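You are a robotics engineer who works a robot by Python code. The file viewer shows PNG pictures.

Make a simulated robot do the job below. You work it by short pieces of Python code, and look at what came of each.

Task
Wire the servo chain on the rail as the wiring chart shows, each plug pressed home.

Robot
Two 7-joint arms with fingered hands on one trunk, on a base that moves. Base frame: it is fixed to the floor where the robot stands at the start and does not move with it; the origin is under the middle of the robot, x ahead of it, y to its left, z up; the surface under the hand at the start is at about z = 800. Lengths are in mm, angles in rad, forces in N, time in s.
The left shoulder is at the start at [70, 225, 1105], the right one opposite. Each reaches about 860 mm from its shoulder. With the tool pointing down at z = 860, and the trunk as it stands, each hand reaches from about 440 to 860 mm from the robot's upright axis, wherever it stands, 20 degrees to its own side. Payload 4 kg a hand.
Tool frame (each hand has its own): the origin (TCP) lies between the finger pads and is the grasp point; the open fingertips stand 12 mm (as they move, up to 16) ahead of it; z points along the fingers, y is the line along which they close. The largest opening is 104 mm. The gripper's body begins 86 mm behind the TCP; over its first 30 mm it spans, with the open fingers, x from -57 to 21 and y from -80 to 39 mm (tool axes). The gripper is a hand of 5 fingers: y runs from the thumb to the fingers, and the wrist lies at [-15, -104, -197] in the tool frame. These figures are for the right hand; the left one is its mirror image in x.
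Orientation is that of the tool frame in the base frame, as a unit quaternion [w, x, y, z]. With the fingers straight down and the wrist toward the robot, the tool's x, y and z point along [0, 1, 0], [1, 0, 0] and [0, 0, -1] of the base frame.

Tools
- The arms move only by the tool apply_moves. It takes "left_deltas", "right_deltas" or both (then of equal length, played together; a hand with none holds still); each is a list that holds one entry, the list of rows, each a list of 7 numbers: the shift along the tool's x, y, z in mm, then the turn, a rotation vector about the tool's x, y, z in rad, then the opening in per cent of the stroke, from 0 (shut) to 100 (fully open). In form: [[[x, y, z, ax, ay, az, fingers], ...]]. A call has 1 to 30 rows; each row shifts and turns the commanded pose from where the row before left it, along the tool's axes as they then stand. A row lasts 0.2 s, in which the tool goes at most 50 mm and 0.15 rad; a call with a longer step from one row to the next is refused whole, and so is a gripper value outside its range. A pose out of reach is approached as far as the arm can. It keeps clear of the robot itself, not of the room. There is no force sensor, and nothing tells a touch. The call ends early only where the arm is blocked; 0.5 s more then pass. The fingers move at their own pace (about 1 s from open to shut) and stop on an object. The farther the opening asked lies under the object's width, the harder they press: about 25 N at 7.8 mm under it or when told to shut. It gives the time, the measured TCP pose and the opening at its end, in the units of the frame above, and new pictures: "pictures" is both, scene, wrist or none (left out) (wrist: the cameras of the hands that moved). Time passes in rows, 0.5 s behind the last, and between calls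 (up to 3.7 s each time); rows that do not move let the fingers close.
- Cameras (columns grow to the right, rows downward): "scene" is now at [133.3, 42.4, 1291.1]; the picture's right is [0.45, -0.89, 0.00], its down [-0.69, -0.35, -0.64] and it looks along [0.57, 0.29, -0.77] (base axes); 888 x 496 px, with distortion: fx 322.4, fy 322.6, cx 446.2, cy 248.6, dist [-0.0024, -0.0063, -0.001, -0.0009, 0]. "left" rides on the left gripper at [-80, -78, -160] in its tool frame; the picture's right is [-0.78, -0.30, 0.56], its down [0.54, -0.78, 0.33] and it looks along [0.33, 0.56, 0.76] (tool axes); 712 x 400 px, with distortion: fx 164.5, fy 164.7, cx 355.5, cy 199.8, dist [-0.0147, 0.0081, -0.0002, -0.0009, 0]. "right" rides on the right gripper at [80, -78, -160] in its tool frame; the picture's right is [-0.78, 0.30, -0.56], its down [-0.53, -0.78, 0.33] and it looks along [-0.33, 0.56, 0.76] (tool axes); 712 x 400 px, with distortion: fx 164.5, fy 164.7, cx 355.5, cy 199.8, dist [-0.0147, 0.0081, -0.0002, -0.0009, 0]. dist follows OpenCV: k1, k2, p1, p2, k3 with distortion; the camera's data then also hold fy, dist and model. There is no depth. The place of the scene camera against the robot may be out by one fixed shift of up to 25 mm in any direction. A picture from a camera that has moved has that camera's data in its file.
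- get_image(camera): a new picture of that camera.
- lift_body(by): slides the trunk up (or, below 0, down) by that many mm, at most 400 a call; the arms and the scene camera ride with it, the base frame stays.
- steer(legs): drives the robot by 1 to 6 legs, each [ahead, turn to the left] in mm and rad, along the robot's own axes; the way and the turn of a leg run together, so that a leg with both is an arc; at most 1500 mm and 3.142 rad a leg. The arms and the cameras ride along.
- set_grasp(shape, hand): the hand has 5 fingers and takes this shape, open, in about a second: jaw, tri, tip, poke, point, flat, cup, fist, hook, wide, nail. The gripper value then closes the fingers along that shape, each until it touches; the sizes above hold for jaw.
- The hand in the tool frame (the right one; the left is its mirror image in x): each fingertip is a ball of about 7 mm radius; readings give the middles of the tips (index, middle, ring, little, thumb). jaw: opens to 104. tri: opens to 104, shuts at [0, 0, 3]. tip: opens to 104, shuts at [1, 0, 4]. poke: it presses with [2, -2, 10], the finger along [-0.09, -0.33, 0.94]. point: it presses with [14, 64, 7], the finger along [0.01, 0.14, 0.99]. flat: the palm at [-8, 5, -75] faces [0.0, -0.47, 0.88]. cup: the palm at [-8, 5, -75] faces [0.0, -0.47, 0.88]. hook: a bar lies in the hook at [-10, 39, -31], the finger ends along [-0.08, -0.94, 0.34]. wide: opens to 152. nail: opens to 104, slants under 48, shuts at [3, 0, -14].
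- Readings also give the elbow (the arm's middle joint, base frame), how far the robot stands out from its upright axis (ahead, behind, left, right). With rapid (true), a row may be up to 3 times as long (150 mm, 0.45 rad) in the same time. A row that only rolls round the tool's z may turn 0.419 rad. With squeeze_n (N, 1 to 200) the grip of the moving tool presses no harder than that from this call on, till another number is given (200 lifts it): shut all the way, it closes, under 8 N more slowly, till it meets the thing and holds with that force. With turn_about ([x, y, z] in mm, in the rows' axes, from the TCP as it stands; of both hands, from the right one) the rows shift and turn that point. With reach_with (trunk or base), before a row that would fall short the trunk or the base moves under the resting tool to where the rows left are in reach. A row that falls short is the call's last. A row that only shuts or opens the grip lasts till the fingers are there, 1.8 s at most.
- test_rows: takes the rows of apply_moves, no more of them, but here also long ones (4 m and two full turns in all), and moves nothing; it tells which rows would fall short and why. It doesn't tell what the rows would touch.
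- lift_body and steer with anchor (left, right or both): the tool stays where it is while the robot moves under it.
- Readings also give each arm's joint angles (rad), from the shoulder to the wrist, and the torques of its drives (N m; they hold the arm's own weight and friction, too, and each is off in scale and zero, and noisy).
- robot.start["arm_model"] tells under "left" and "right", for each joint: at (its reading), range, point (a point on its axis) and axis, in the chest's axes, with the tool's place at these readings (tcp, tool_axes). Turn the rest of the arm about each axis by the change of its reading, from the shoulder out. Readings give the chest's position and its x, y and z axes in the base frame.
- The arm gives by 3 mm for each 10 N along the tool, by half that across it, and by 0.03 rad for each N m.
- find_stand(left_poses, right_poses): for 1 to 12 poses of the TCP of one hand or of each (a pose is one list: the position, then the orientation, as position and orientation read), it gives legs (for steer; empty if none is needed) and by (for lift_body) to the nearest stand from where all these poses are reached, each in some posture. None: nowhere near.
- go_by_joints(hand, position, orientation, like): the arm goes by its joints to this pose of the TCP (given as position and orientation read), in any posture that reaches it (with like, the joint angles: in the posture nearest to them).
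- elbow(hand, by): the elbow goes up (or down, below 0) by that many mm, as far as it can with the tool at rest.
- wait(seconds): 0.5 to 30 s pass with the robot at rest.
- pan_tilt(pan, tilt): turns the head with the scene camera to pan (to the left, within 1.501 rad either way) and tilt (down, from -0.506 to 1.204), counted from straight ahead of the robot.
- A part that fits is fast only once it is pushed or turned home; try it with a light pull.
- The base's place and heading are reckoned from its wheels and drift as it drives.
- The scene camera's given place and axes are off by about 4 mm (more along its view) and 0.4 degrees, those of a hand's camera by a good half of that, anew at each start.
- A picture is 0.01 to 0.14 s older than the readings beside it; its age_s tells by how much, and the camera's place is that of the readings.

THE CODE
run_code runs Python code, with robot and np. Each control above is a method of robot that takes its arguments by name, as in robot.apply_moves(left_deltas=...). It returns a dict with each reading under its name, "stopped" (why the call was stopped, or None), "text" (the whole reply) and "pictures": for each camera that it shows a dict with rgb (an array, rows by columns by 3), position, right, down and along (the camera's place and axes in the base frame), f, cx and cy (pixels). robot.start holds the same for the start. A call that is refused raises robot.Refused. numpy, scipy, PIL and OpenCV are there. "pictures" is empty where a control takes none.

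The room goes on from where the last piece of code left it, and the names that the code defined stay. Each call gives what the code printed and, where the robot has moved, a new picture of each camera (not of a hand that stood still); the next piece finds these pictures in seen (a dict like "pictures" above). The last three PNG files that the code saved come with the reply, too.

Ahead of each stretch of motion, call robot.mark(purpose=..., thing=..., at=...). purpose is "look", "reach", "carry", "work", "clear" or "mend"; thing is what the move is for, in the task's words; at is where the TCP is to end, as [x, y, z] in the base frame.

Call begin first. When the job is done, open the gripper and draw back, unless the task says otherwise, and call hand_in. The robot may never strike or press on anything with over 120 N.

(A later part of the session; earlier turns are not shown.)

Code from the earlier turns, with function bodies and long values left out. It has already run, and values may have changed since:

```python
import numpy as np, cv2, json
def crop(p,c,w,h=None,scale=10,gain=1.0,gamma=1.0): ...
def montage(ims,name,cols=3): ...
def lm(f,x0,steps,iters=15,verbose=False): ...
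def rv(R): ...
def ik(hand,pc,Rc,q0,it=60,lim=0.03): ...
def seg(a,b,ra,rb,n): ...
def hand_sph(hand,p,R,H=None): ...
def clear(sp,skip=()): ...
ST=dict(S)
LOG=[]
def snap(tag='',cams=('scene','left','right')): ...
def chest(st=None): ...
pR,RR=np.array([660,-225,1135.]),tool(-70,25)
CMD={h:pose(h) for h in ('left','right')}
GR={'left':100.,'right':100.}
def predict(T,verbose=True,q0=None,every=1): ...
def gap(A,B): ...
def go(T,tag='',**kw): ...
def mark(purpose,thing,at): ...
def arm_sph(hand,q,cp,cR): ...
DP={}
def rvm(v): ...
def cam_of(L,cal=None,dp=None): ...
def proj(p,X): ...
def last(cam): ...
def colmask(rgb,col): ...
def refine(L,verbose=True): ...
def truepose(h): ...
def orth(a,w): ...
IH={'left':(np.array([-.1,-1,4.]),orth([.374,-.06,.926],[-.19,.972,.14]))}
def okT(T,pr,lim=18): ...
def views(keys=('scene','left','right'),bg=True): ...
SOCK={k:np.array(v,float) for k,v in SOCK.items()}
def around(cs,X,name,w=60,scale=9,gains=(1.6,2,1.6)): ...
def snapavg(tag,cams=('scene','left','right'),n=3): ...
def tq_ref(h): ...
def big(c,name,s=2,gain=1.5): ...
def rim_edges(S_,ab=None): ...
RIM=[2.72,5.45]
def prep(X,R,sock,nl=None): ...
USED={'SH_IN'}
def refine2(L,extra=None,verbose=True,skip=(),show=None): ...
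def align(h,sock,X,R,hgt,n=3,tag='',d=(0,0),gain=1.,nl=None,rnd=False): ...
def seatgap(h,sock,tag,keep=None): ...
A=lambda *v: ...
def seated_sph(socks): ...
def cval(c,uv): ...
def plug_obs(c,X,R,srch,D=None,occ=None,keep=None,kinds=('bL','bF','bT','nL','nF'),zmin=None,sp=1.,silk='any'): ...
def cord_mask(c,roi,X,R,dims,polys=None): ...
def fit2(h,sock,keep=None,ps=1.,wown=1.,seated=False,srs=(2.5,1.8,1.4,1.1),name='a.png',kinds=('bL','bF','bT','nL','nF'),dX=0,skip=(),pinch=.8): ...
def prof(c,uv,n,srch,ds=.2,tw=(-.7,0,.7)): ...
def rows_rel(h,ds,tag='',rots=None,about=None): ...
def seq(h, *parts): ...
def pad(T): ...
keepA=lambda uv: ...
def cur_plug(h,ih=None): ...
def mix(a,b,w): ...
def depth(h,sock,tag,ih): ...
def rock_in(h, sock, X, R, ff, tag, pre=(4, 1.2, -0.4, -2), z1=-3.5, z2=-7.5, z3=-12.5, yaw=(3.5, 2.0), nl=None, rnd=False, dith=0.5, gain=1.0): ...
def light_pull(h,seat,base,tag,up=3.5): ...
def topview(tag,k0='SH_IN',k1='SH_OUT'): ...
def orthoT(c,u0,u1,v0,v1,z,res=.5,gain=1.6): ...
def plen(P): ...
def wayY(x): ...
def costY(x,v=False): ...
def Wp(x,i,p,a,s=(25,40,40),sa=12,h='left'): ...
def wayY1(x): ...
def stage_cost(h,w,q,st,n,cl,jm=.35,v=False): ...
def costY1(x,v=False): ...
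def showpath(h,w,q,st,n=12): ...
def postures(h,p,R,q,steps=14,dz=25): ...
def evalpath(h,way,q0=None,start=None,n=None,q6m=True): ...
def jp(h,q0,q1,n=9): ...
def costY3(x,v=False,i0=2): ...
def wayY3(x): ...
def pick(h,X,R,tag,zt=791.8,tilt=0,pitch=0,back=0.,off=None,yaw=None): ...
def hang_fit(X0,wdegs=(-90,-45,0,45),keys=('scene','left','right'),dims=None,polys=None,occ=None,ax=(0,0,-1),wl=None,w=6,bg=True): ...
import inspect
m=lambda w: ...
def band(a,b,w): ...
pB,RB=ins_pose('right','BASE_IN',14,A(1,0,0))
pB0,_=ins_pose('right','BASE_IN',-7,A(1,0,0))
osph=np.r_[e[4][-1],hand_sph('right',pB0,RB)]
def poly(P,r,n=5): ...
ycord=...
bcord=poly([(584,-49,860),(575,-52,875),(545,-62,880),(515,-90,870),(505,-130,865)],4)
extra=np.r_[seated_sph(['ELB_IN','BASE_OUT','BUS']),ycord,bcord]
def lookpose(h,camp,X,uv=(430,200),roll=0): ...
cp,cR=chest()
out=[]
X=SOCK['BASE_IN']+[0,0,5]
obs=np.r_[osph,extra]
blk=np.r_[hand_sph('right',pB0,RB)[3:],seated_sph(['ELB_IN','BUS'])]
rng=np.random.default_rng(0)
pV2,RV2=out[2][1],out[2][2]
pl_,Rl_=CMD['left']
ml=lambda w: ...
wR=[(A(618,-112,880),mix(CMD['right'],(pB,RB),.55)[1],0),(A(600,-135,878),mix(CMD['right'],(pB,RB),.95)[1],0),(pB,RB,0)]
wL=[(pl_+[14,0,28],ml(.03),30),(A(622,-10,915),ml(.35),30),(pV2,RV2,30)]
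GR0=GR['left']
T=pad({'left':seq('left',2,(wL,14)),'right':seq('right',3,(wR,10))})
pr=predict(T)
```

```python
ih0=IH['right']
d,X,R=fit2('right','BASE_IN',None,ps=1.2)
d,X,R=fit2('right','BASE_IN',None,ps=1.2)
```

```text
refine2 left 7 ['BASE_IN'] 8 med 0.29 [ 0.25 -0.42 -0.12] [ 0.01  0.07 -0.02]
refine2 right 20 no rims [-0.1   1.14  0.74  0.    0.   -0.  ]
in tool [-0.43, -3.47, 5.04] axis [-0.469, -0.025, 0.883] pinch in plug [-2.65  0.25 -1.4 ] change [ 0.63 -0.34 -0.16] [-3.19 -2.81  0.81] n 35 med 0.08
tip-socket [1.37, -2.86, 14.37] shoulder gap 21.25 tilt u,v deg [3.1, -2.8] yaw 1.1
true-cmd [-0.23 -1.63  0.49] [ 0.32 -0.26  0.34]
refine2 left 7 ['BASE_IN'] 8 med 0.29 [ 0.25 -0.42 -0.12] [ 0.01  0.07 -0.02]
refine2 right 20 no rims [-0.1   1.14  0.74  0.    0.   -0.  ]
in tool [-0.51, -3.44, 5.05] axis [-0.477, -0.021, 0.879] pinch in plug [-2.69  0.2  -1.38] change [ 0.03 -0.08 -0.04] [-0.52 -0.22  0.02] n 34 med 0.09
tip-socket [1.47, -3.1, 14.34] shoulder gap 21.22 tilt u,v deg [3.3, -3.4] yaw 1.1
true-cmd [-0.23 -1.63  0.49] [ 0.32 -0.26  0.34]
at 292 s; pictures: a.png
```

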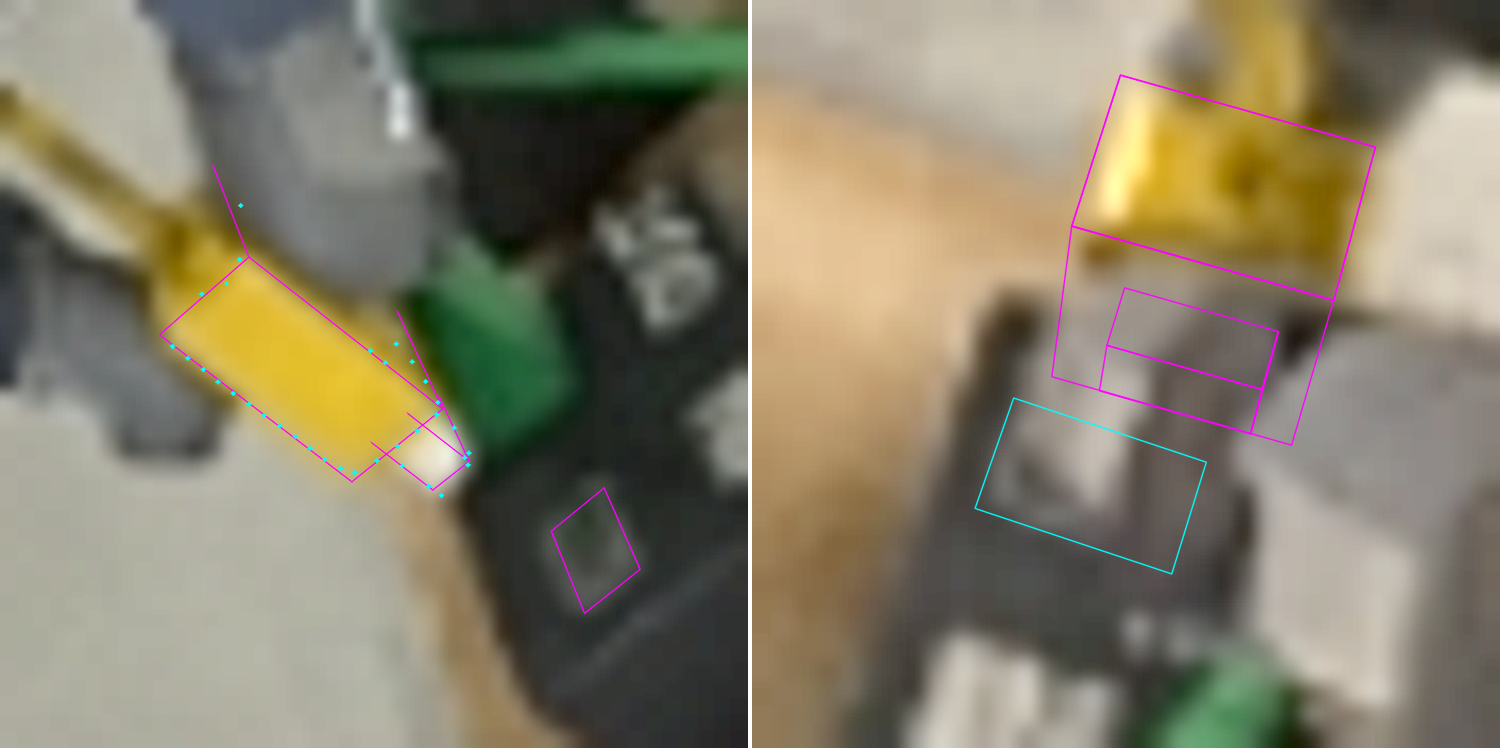

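```python
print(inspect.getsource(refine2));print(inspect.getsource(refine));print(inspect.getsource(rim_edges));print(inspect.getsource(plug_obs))
co=refine2(last('left'),None,True)
im,o=crop(co,proj(co,SOCK['BASE_IN']),24,24,scale=32,gain=5,gamma=.8)
f=lambda q:((proj(co,q)-o+.5)*32*16).astype(np.int32)
for sc_,col in ((A(2.72,5.45),(255,0,255)),):
    cv2.polylines(im,[f(SOCK['BASE_IN']+np.array([[1,1,0],[1,-1,0],[-1,-1,0],[-1,1,0]])*np.r_[sc_,0])],True,col,1,cv2.LINE_AA,4)
montage([im],'a.png',1)
```

```text
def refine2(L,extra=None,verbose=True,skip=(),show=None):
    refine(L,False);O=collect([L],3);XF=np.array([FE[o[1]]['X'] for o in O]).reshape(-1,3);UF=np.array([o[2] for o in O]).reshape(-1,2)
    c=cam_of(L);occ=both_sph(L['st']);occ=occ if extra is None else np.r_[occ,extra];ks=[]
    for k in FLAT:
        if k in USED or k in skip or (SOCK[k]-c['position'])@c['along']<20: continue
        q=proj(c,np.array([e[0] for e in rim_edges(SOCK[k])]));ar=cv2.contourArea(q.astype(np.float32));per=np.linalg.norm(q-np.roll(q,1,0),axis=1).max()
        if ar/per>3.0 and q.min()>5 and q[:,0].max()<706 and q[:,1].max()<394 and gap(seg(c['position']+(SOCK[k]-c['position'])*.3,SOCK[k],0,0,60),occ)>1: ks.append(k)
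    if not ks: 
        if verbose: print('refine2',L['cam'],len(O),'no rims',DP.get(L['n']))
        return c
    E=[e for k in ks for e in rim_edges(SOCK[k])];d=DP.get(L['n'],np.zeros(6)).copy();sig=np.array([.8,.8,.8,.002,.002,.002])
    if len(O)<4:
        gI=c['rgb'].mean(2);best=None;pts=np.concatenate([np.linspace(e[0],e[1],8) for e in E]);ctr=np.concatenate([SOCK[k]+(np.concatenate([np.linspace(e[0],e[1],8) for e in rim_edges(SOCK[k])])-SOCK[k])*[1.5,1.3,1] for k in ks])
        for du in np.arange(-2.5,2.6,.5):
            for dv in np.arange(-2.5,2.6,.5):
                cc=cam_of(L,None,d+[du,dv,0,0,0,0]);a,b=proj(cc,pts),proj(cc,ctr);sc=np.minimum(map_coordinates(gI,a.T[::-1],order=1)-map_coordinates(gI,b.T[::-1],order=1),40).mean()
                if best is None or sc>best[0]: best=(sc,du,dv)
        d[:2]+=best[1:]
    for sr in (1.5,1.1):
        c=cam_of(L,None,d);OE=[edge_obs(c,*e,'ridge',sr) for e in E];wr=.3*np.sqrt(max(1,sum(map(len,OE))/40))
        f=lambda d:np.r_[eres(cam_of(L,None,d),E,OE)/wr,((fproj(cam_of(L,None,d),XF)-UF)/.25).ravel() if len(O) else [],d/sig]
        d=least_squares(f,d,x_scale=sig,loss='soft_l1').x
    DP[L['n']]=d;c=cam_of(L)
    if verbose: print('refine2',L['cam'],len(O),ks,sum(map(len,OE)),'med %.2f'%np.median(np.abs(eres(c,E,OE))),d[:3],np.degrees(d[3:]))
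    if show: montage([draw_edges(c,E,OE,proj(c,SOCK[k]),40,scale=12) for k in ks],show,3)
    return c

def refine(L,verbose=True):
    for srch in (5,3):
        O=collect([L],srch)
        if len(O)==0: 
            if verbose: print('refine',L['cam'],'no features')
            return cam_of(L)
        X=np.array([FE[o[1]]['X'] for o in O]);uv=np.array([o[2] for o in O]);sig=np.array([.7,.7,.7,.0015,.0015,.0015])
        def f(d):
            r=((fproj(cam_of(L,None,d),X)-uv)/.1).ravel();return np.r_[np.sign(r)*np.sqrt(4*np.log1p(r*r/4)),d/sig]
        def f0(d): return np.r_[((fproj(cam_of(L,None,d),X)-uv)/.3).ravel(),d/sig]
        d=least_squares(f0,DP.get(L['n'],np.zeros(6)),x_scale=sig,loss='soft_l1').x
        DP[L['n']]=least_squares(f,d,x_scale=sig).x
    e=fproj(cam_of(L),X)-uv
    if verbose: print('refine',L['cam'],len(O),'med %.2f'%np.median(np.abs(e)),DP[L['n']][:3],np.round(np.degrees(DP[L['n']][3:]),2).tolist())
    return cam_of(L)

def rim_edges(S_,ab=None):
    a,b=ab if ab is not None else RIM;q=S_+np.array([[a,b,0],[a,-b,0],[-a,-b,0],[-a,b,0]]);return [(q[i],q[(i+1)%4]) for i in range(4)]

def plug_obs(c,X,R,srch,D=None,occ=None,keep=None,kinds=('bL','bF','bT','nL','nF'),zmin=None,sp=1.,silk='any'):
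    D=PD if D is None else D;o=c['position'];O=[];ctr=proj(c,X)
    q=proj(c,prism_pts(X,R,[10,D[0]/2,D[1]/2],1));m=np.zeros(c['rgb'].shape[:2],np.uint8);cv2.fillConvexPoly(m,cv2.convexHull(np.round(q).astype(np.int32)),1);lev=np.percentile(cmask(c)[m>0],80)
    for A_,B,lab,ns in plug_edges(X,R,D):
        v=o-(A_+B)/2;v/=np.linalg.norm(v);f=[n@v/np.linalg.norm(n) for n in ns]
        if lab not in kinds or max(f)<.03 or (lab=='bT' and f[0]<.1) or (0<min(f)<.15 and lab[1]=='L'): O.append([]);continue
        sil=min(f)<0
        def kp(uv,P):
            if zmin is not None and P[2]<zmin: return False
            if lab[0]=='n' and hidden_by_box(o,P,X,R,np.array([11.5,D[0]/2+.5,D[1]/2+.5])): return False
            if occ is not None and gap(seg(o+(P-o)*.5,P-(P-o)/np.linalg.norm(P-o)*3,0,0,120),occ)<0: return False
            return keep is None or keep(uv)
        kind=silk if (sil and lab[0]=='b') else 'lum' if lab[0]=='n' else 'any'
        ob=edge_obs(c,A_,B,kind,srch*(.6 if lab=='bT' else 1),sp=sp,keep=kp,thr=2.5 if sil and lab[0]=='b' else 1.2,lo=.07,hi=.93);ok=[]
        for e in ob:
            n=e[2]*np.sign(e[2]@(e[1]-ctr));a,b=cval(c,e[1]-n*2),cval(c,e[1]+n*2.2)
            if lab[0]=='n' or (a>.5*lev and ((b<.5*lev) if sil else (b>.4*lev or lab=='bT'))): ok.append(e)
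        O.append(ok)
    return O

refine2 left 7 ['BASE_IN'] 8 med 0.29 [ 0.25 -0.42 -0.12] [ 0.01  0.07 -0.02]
at 292 s; pictures: a.png
```

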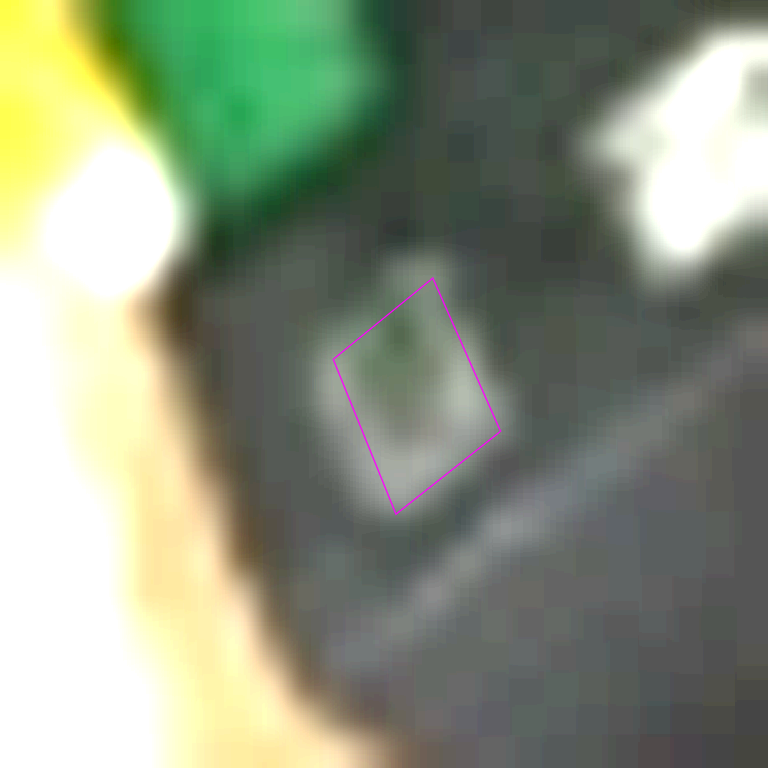

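```python
from scipy.ndimage import gaussian_filter
def rast(q,roi,ss=8):
    m=np.zeros((roi[3]*ss,roi[2]*ss),np.uint8);cv2.fillPoly(m,[np.round(((q-roi[:2]+.5)*ss-.5)*16).astype(np.int32)],255,cv2.LINE_AA,4)
    return m/255.
def down(m,sg,ss=8):
    m=gaussian_filter(m,sg*ss,mode='nearest');return m.reshape(m.shape[0]//ss,ss,m.shape[1]//ss,ss).mean((1,3))
def rim_shape(sock,g,rr=None):
    if sock in('BAT','POWER'):
        t=np.linspace(0,2*np.pi,32,endpoint=False);return SOCK[sock]+np.c_[np.cos(t),np.sin(t),0*t]*((rr or RR[0])+g)
    return SOCK[sock]+np.array([[1,1,0],[1,-1,0],[-1,-1,0],[-1,1,0]])*np.r_[np.array(RIM)+g,0]
RR=[3.3]
def rimfit(c,sock,hw=.5,mg=2.6,show=None,sg=.5,rr=None,v=True):
    qo,qi,qm=[proj(c,rim_shape(sock,g,rr)) for g in (hw,-hw,mg)]
    lo=np.floor(qm.min(0)-2).astype(int);hi=np.ceil(qm.max(0)+2).astype(int);roi=np.r_[lo,hi-lo];I=c['rgb'][lo[1]:hi[1],lo[0]:hi[0]].mean(2);M=down(rast(qm,roi),.01)>.5;yy,xx=np.mgrid[:roi[3],:roi[2]]
    def f(x,full=False):
        o_,i_=down(rast(qo+x,roi),sg),down(rast(qi+x,roi),sg);B=np.stack([1+0*o_,xx/9,yy/9,o_-i_,i_],-1);k=np.linalg.lstsq(B[M],I[M],rcond=None)[0]
        return (B@k,k) if full else (B[M]@k-I[M])
    x0=min([A(a,b) for a in(-1,-.5,0,.5,1) for b in (-1,-.5,0,.5,1)],key=lambda x:(f(x)**2).sum())
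    x,sd,rms=lm(f,x0,A(.15,.15),10);mod,k=f(x,True)
    if v: print('rimfit',sock,'px',x,'sd',sd,'rms %.2f'%rms,'levels',k)
    if show:
        n=lambda a:cv2.resize(np.clip((a-I[M].min())/np.ptp(I[M])*255,0,255).astype(np.uint8)*M,None,fx=24,fy=24,interpolation=cv2.INTER_NEAREST)[...,None].repeat(3,2)
        montage([n(I),n(mod)],show,2)
    return x,rms
snapavg('hoverBI',('left','right'),8)
co=refine2(last('left'),None,True);rimfit(co,'BASE_IN',show='a.png');rimfit(co,'BASE_IN',hw=.8)
cr=refine(last('right'));rimfit(cr,'POWER',show='b.png');rimfit(cr,'BAT')
```

```text
refine2 left 7 ['BASE_IN'] 8 med 0.28 [ 0.25 -0.42 -0.12] [ 0.01  0.07 -0.02]
rimfit BASE_IN px [-0.45 -0.4 ] sd [0.05 0.07] rms 2.09 levels [-2.04  5.28  7.75 30.5   8.42]
rimfit BASE_IN px [-0.45 -0.38] sd [0.06 0.09] rms 2.21 levels [-3.61  5.81  8.32 22.47  8.91]
refine right 20 med 0.05 [-0.1   1.14  0.74] [0.09, 0.11, -0.03]
rimfit POWER px [ 0.11 -0.28] sd [0.05 0.04] rms 1.73 levels [ 66.34  -3.5   -1.8   15.55 -16.45]
rimfit BAT px [-0.42 -0.17] sd [0.06 0.05] rms 3.44 levels [96.22 -4.47 -7.79 58.01 36.35]
at 292 s; pictures: a.png, b.png
```

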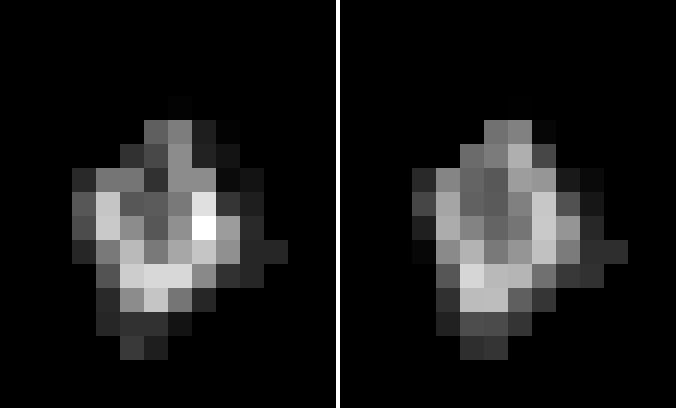

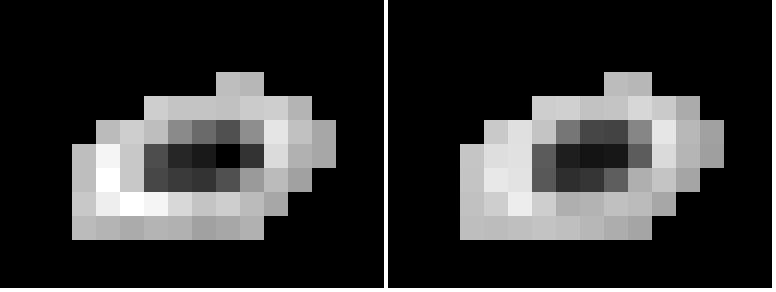

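```python
refine2_0=globals().get('refine2_0',refine2);PIN={}
def refine2(L,extra=None,verbose=True,skip=(),show=None):
    c=refine2_0(L,extra,verbose,skip,show)
    if L['cam'] in PIN:
        sk,px=PIN[L['cam']];X=SOCK[sk];J=np.array([(proj(c,X+e)-proj(c,X-e))/2 for e in np.eye(3)]).T
        d=DP.get(L['n'],np.zeros(6)).copy();d[:3]-=np.linalg.pinv(J)@px;DP[L['n']]=d;c=cam_of(L)
    return c
co=refine2(last('left'),None,True,skip=('BASE_IN',));px,_=rimfit(co,'BASE_IN');PIN['left']=('BASE_IN',px)
co=refine2(last('left'),None,True,skip=('BASE_IN',));rimfit(co,'BASE_IN')
IH['right']=ih0
d,X,R=fit2('right','BASE_IN',None,ps=1.2,skip=('BASE_IN',))
d,X,R=fit2('right','BASE_IN',None,ps=1.2,skip=('BASE_IN',))
```

```text
refine2 left 7 no rims [ 0.42 -0.3  -0.06 -0.    0.   -0.  ]
rimfit BASE_IN px [-0.55 -0.45] sd [0.05 0.08] rms 2.11 levels [-1.78  5.    7.7  30.44  8.45]
refine2 left 7 no rims [ 0.42 -0.3  -0.06 -0.    0.   -0.  ]
rimfit BASE_IN px [0.04 0.05] sd [0.06 0.08] rms 2.09 levels [ 0.47  3.26  7.37 28.42  7.48]
refine2 left 7 no rims [ 0.42 -0.3  -0.06 -0.    0.   -0.  ]
refine2 right 20 no rims [-0.1   1.14  0.74  0.    0.   -0.  ]
in tool [-0.68, -3.38, 5.86] axis [-0.464, -0.034, 0.885] pinch in plug [-3.5   0.38 -1.24] change [ 0.79 -0.22 -1.  ] [-2.81 -2.27  1.07] n 34 med 0.10
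tip-socket [1.37, -2.62, 13.52] shoulder gap 20.41 tilt u,v deg [2.5, -2.5] yaw 1.4
true-cmd [-0.23 -1.63  0.49] [ 0.32 -0.26  0.34]
refine2 left 7 no rims [ 0.42 -0.3  -0.06 -0.    0.   -0.  ]
refine2 right 20 no rims [-0.1   1.14  0.74  0.    0.   -0.  ]
in tool [-0.85, -3.31, 5.91] axis [-0.472, -0.029, 0.881] pinch in plug [-3.62  0.29 -1.19] change [ 0.08 -0.14 -0.11] [-0.53 -0.28  0.18] n 34 med 0.09
tip-socket [1.54, -2.93, 13.42] shoulder gap 20.30 tilt u,v deg [2.8, -3.0] yaw 1.5
true-cmd [-0.23 -1.63  0.49] [ 0.32 -0.26  0.34]
at 292 s; pictures: a.png
```

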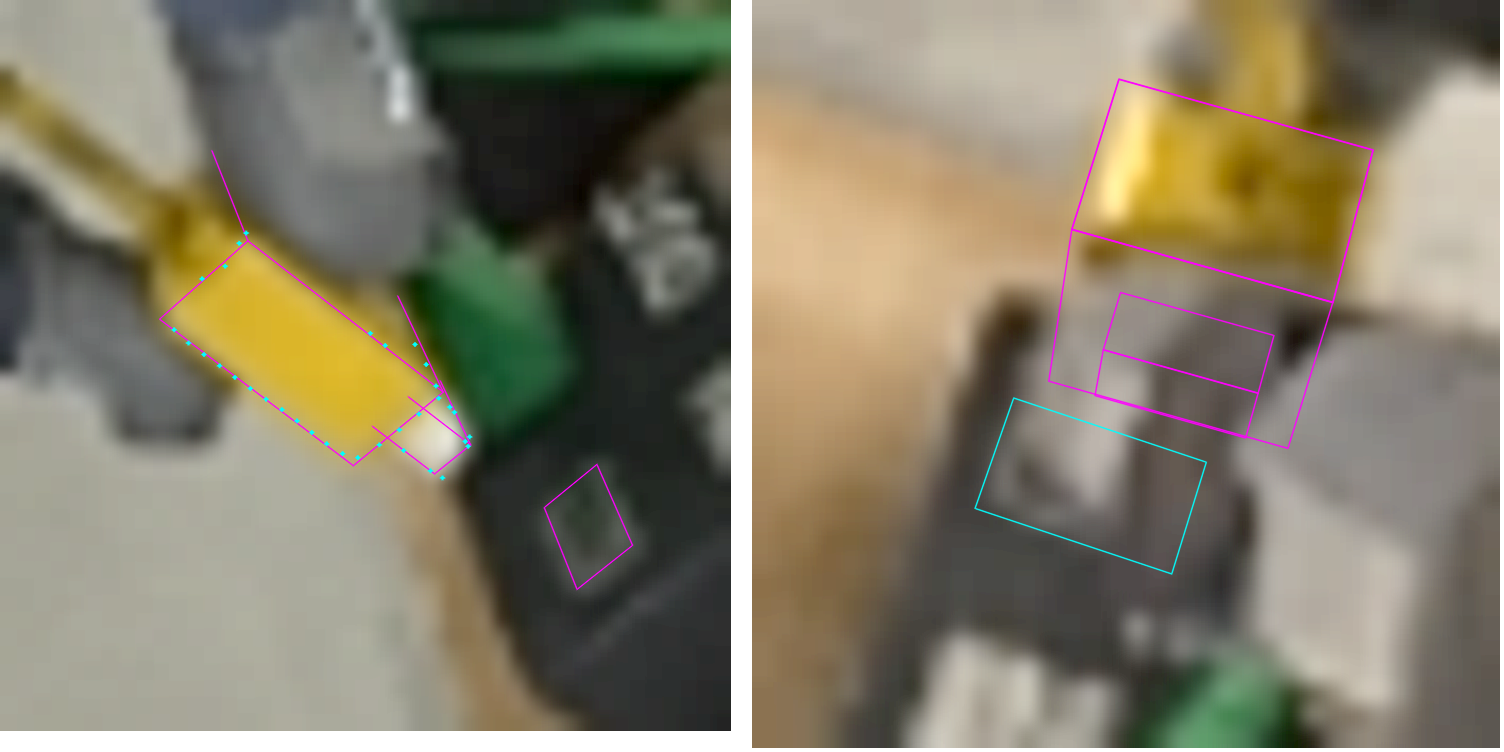

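```python
IH['right']=(A(-.68,-3.38,5.86),orth([-.462,-.034,.885],IH['right'][1][:,1]));X,R=cur_plug('right');prep(X,R,'BASE_IN')
mark('work','yellow plug into BASE IN',CMD['right'][0]-[0,0,20])
align('right','BASE_IN',X,R,1.8,4,'mouthBI')
snapavg('mouthBI',('left','right','scene'),5);tq_ref('right')
d,X,R=fit2('right','BASE_IN',None,ps=1.,skip=('BASE_IN',))
cs=[cam_of(last(k)) for k in ('scene','left','right')];around(cs,SOCK['BASE_IN']+[0,0,12],'b.png',w=44,scale=14,gains=(2,3,2))
```

```text
tip-socket [1.37, -2.6, 13.52] shoulder gap 20.41 tilt u,v deg [2.6, -2.4] yaw 1.6
align rot [ 2.43  2.53 -1.61] shift [ -1.37   2.6  -11.72]
step right [ -1.37   2.6  -11.72] read err [-1.15 -3.02  1.97] open 5.1 tq [4.98, 6.51, 5.57, 5.64, -0.3, 0.95, -0.18]
refine2 left 6 no rims [ 0.33 -0.26 -0.13 -0.    0.    0.  ]
refine2 right 16 no rims [ 0.99  0.46 -0.75  0.    0.    0.  ]
in tool [-0.44, -3.27, 6.19] axis [-0.46, -0.023, 0.888] pinch in plug [-3.67  0.73 -1.13] change [ 0.14  0.35 -0.18] [ 0.15 -0.64  0.17] n 33 med 0.13
tip-socket [0.46, 0.54, 2.03] shoulder gap 8.93 tilt u,v deg [0.4, -0.1] yaw -0.0
true-cmd [-0.02 -1.41  0.89] [ 0.1  -0.05  0.13]
at 294 s; pictures: scene, right, a.png, b.png
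```

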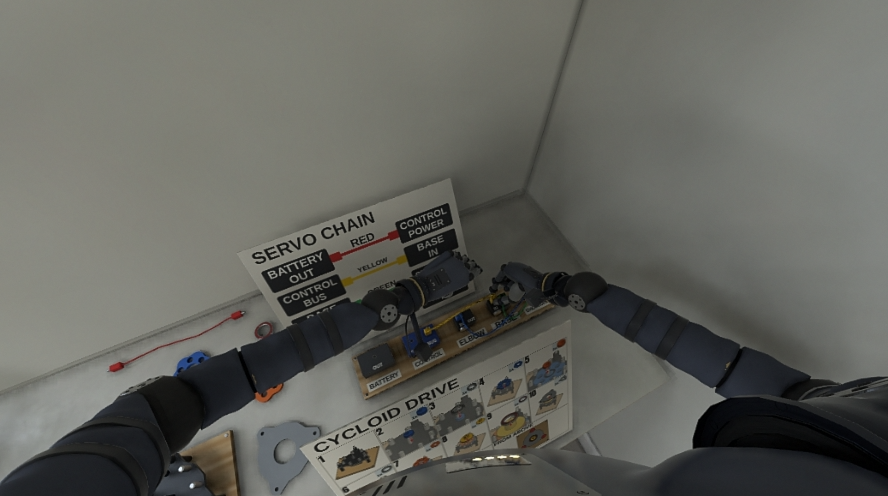

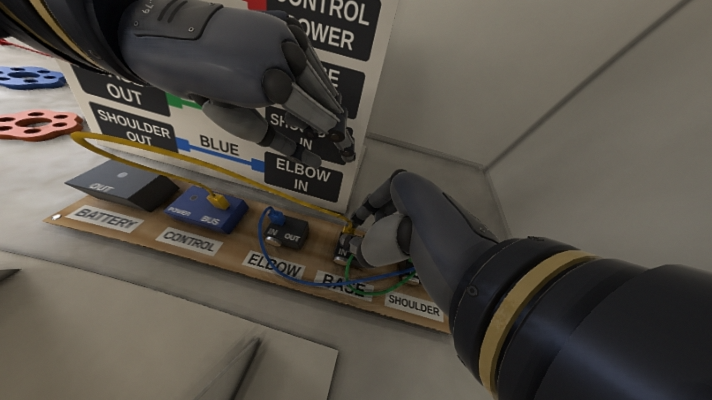

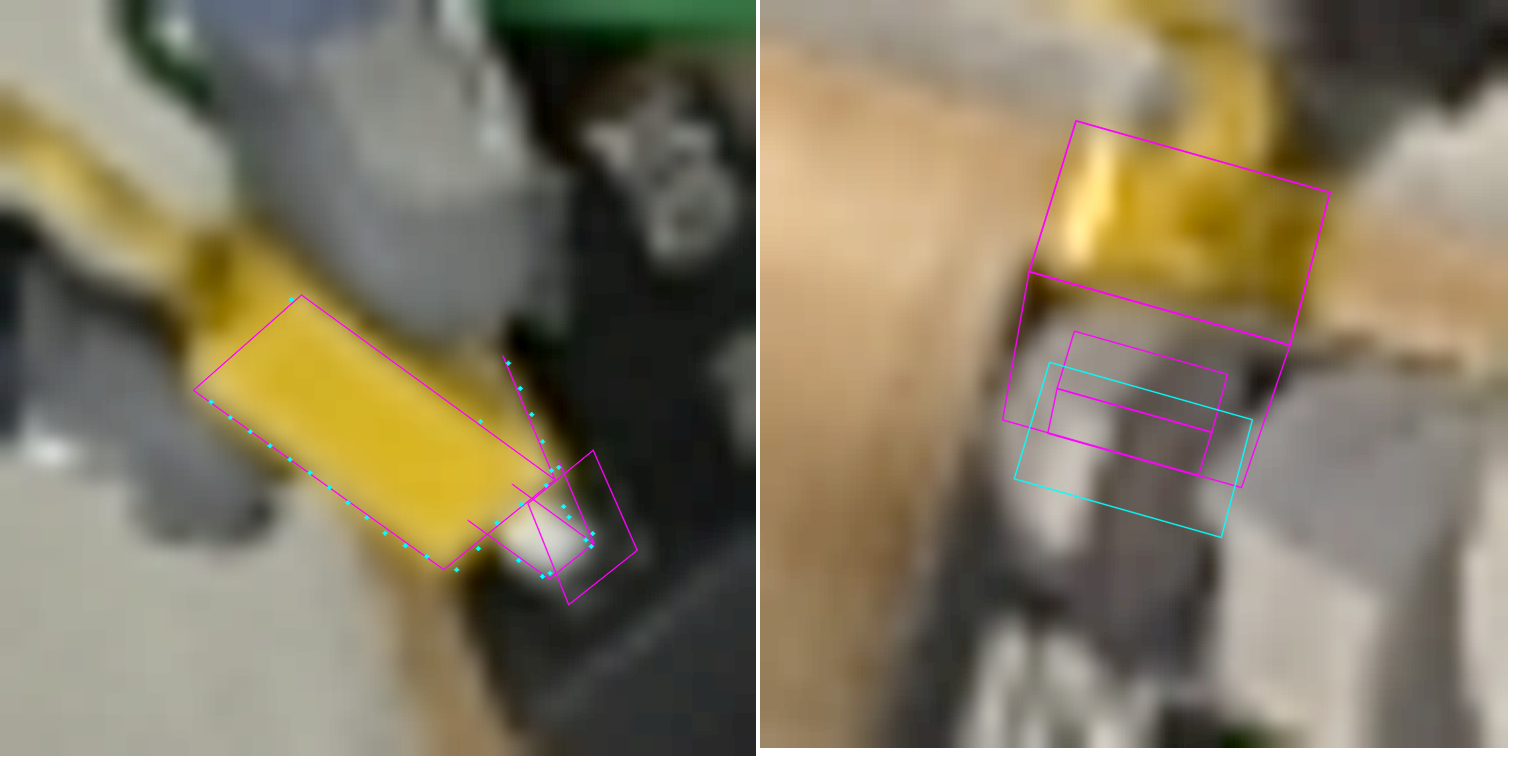

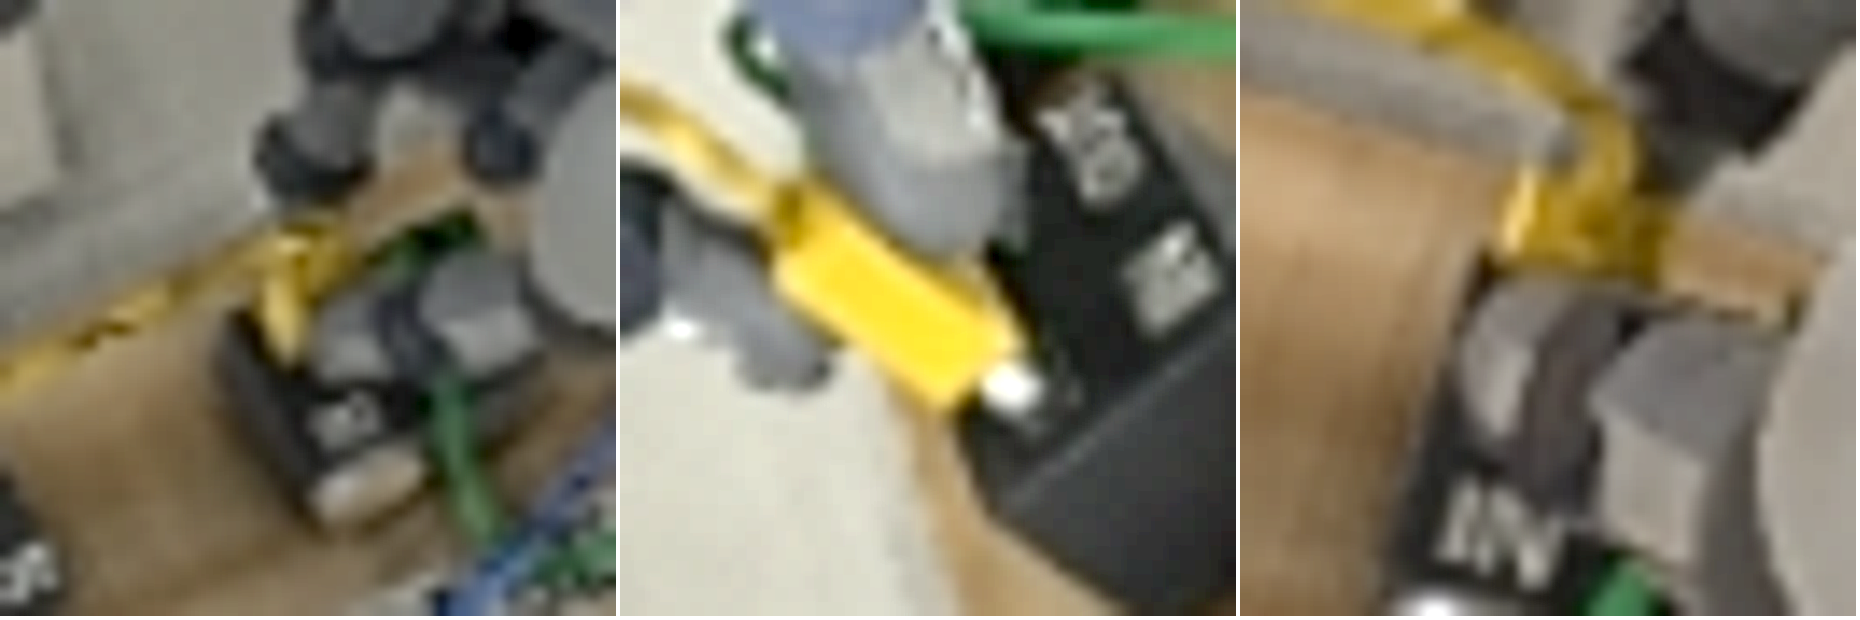

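```python
free=truepose('right')[0]-CMD['right'][0];ihB=IH['right']
rock_in('right','BASE_IN',X,R,(.24,-.16),'inBI',pre=(1.5,.6,-.6,-2))
depth('right','BASE_IN','inBI',ihB)
g,im=seatgap('right','BASE_IN','inBI');montage([im],'a.png',1)
snap('inBI',('scene',));cs=[cam_of(last(k)) for k in ('scene','left','right')];around(cs,SOCK['BASE_IN']+[0,0,12],'b.png',w=44,scale=14,gains=(2,3,2))
```

```text
rot [0.07 0.41 0.02] shift [ -1.49   0.23 -14.55]
tip-socket [0.98, 1.01, -7.78] shoulder gap -0.88 tilt u,v deg [0.2, 0.3] yaw 0.3
true-cmd [ 2.08 -1.31  5.61] [2.2, 6.6, 3.4] [1.4, -11.4, 2.1]
force by hand [ 0.76  0.09 -7.84]
   z0 0 gap -0.49 score 21
   z0 1.2 gap -0.43 score 20
   z0 2.5 gap 0.57 score 14
   z0 4 gap -0.43 score 20
inBI gap -0.49 xy [0.56 0.07] rot [-0.55  2.36 -0.18] tool [ 587.8  -140.29  852.68] true-cmd [ 2.08 -1.31  5.61]
force by hand [ 0.76  0.09 -7.84]
at 297 s; pictures: scene, right, a.png, b.png
```

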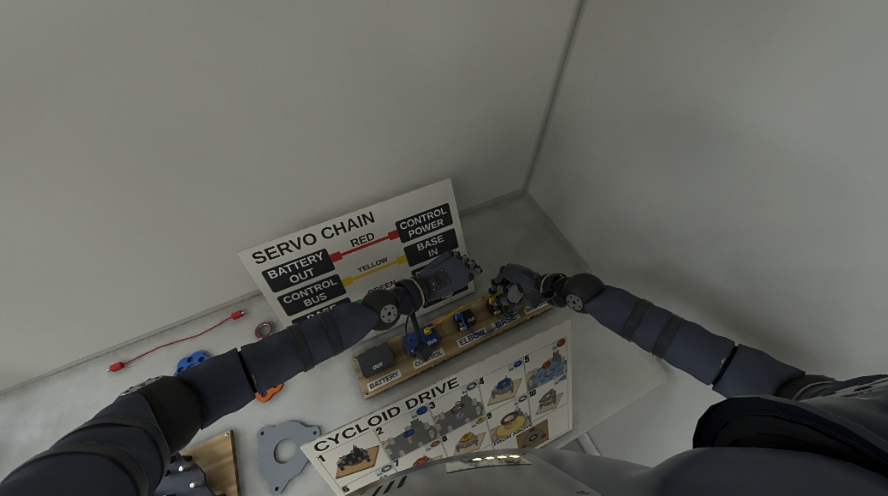

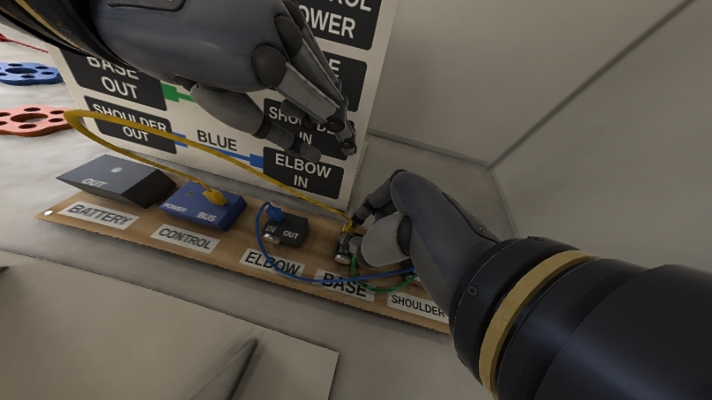

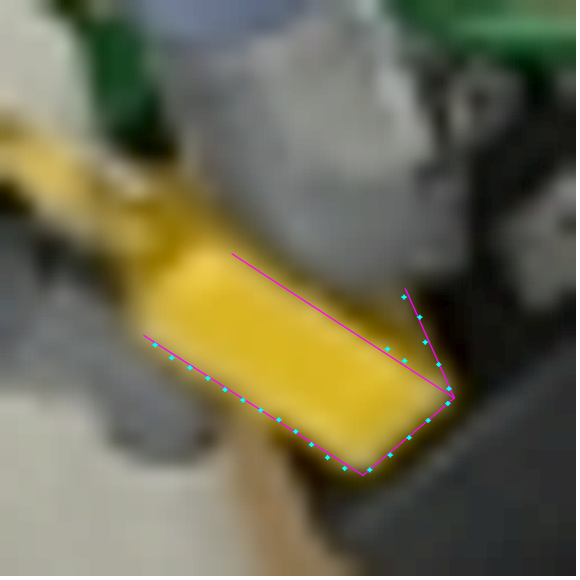

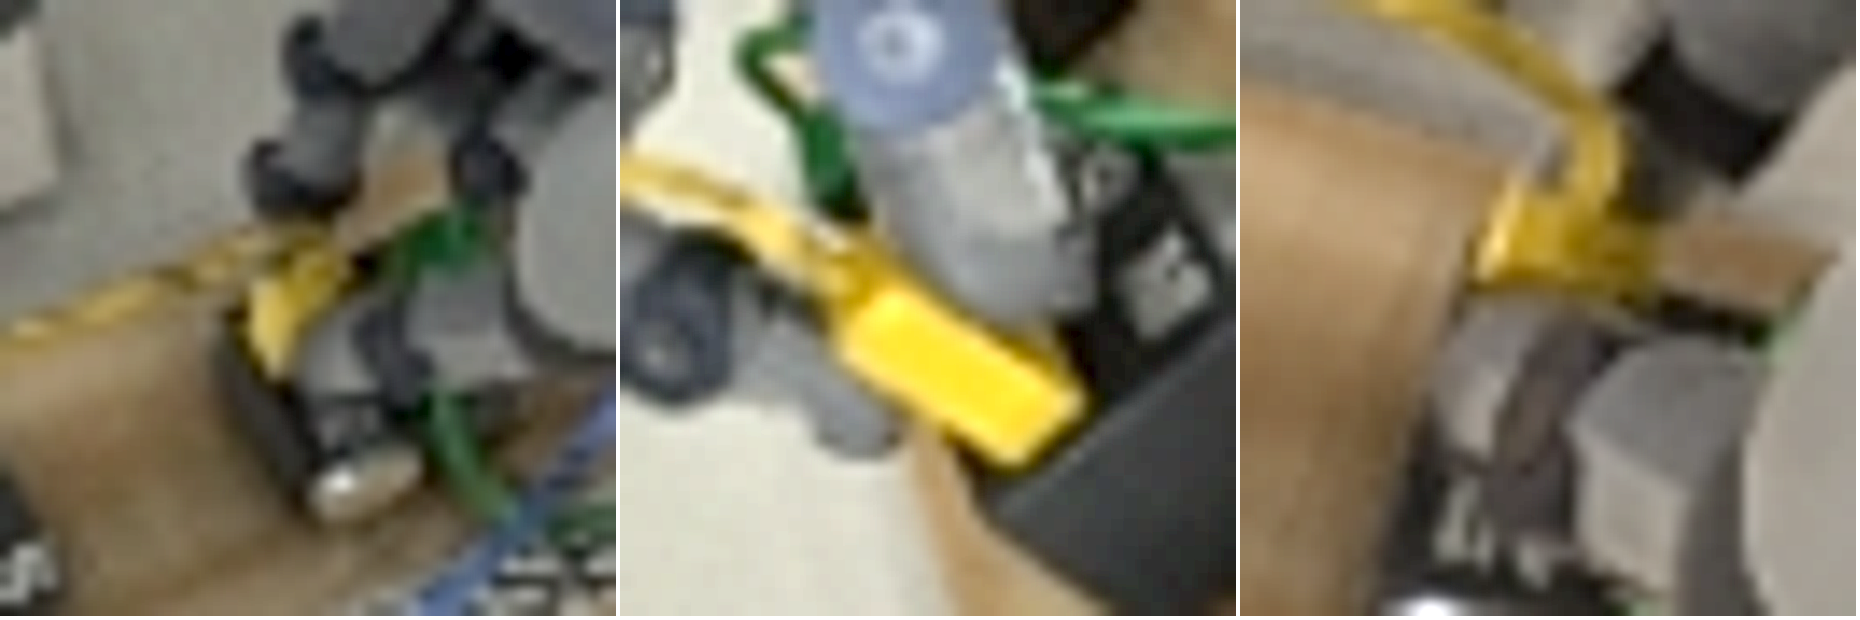

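```python
rows_rel('right',[A(-.6,-.2,-1.3),A(-1.1,-.3,-2.6),A(-1.5,-.3,-3.9),A(-1.7,-.3,-4.8)],'homeBI',rots=[(0,0,1),(0,0,-1),(0,0,.5),(0,0,0)])
depth('right','BASE_IN','homeBI',ihB)
g,im=seatgap('right','BASE_IN','homeBI');montage([im],'a.png',1)
```

```text
tip-socket [0.92, 0.66, -8.76] shoulder gap -1.86 tilt u,v deg [0.8, 0.3] yaw 0.0
true-cmd [ 3.48 -1.39  9.45] [2.2, 6.6, 3.4] [2.6, -11.4, 1.6]
force by hand [ -0.14  -0.14 -14.38]
   z0 0 gap -0.60 score 22
   z0 1.2 gap -0.59 score 22
   z0 2.5 gap -0.50 score 19
   z0 4 gap 1.04 score 13
homeBI gap -0.60 xy [0.29 0.07] rot [-0.01  1.91 -1.96] tool [ 587.49 -140.66  851.73] true-cmd [ 3.47 -1.39  9.45]
force by hand [ -0.14  -0.14 -14.38]
at 298 s; pictures: scene, a.png
```

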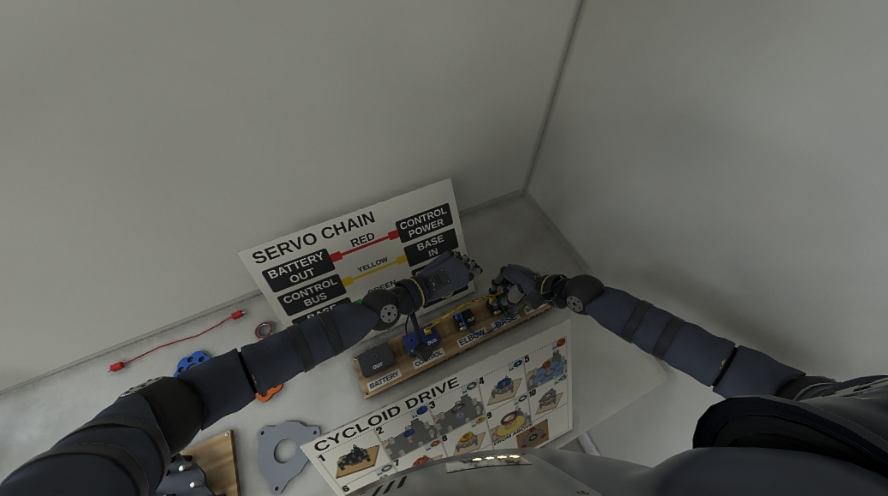

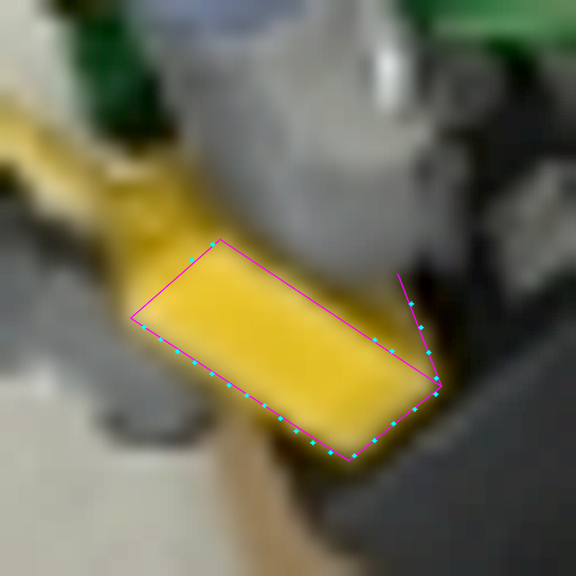

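```python
print(free)
light_pull('right',A(587.2,-140.7,853.2),free,'pullBI')
depth('right','BASE_IN','pullBI',ihB)
g,im=seatgap('right','BASE_IN','pullBI');montage([im],'a.png',1)
```

```text
[-0.02 -1.41  0.89]
tip-socket [0.69, 0.92, -6.74] shoulder gap 0.16 tilt u,v deg [0.1, 0.1] yaw 0.1
true-cmd [ 0.32 -1.01  0.23] [1.2, 6.4, 3.1] [1.3, -10.7, 1.7]
force by hand [ 1.29 -0.22  0.87]
   z0 0 gap -0.44 score 23
   z0 1.2 gap -0.38 score 23
   z0 2.5 gap 0.10 score 16
   z0 4 gap -0.22 score 22
pullBI gap -0.44 xy [0.48 0.07] rot [ 0.07  1.96 -0.11] tool [ 587.55 -140.3   853.73] true-cmd [ 0.33 -1.01  0.23]
force by hand [ 1.29 -0.22  0.87]
at 300 s; pictures: scene, a.png
```

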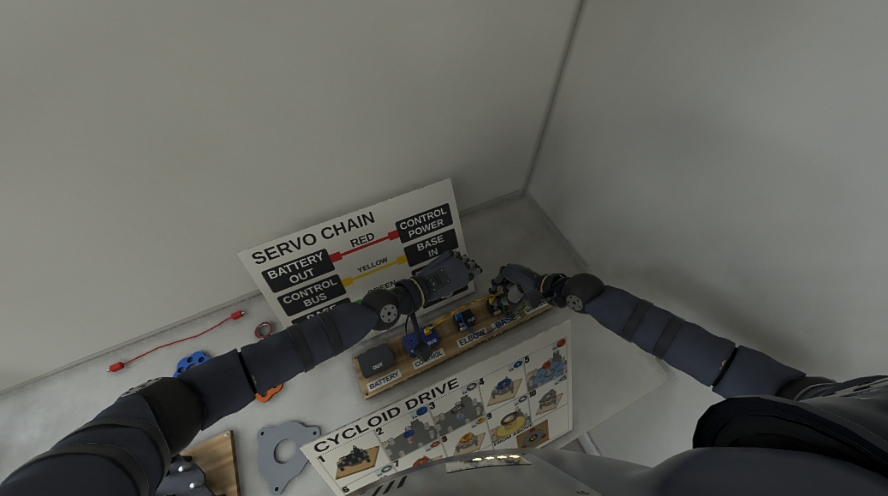

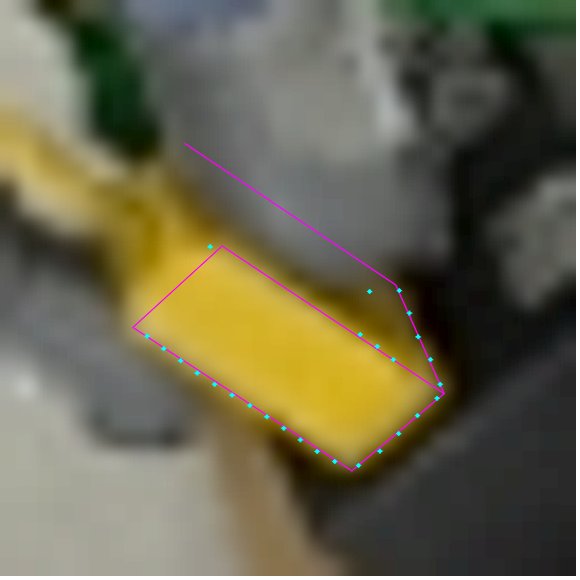

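```python
USED.add('BASE_IN');PIN.clear()
def bestviews(X,n=8,cams=('left','right','scene')):
    out=[];seenp=[]
    for L in LOG:
        if L['cam'] not in cams: continue
        c=cam_of(L);d=(X-c['position'])@c['R']
        if d[2]<30: continue
        uv=proj(c,X);H,W=c['rgb'].shape[:2]
        if not(12<uv[0]<W-12 and 12<uv[1]<H-12): continue
        x,y=np.round(uv).astype(int);m=colmask(c['rgb'][y-9:y+10,x-9:x+10],'red');a=(m>.15).sum()
        if any(np.linalg.norm(c['position']-p)<15 for p in seenp): continue
        if a>15: seenp.append(c['position'])
        out.append((a,L['n'],L['cam'],L['tag'],uv.round(),c['position'].round(),np.linalg.norm(d).round()))
    out.sort(key=lambda o:-o[0]);return out[:n]
ims=[]
for X in (A(834,425,807),A(823,687,807)):
    bv=bestviews(X,5)
    for o in bv: print(o)
    ims+=[crop(LOG[o[1]]['p'],o[4],36,36,scale=10,gain=1.4,gamma=.8)[0] for o in bv]
montage(ims,'a.png',5)
```

```text
(np.int64(117), 245, 'left', 'y2', array([350., 114.]), array([558., 374., 961.]), np.float64(320.0))
(np.int64(72), 5, 'right', 'lifted', array([ 72., 152.]), array([ 545.,  -39., 1569.]), np.float64(938.0))
(np.int64(62), 11, 'scene', 'stand', array([236., 314.]), array([ 362.,   90., 1550.]), np.float64(942.0))
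(np.int64(45), 0, 'scene', 'start', array([332., 141.]), array([ 146.,   12., 1283.]), np.float64(933.0))
(np.int64(36), 9, 'right', 'ready', array([200., 195.]), array([ 485.,   71., 1312.]), np.float64(709.0))
(np.int64(82), 11, 'scene', 'stand', array([115., 366.]), array([ 362.,   90., 1550.]), np.float64(1059.0))
(np.int64(82), 62, 'right', 'g12', array([ 56., 107.]), array([ 570.,  -48., 1263.]), np.float64(901.0))
(np.int64(77), 9, 'right', 'ready', array([ 75., 201.]), array([ 485.,   71., 1312.]), np.float64(865.0))
(np.int64(55), 80, 'right', 'g16', array([59., 65.]), array([ 503., -246., 1039.]), np.float64(1013.0))
(np.int64(47), 0, 'scene', 'start', array([237., 134.]), array([ 146.,   12., 1283.]), np.float64(1068.0))
at 300 s; pictures: a.png
```

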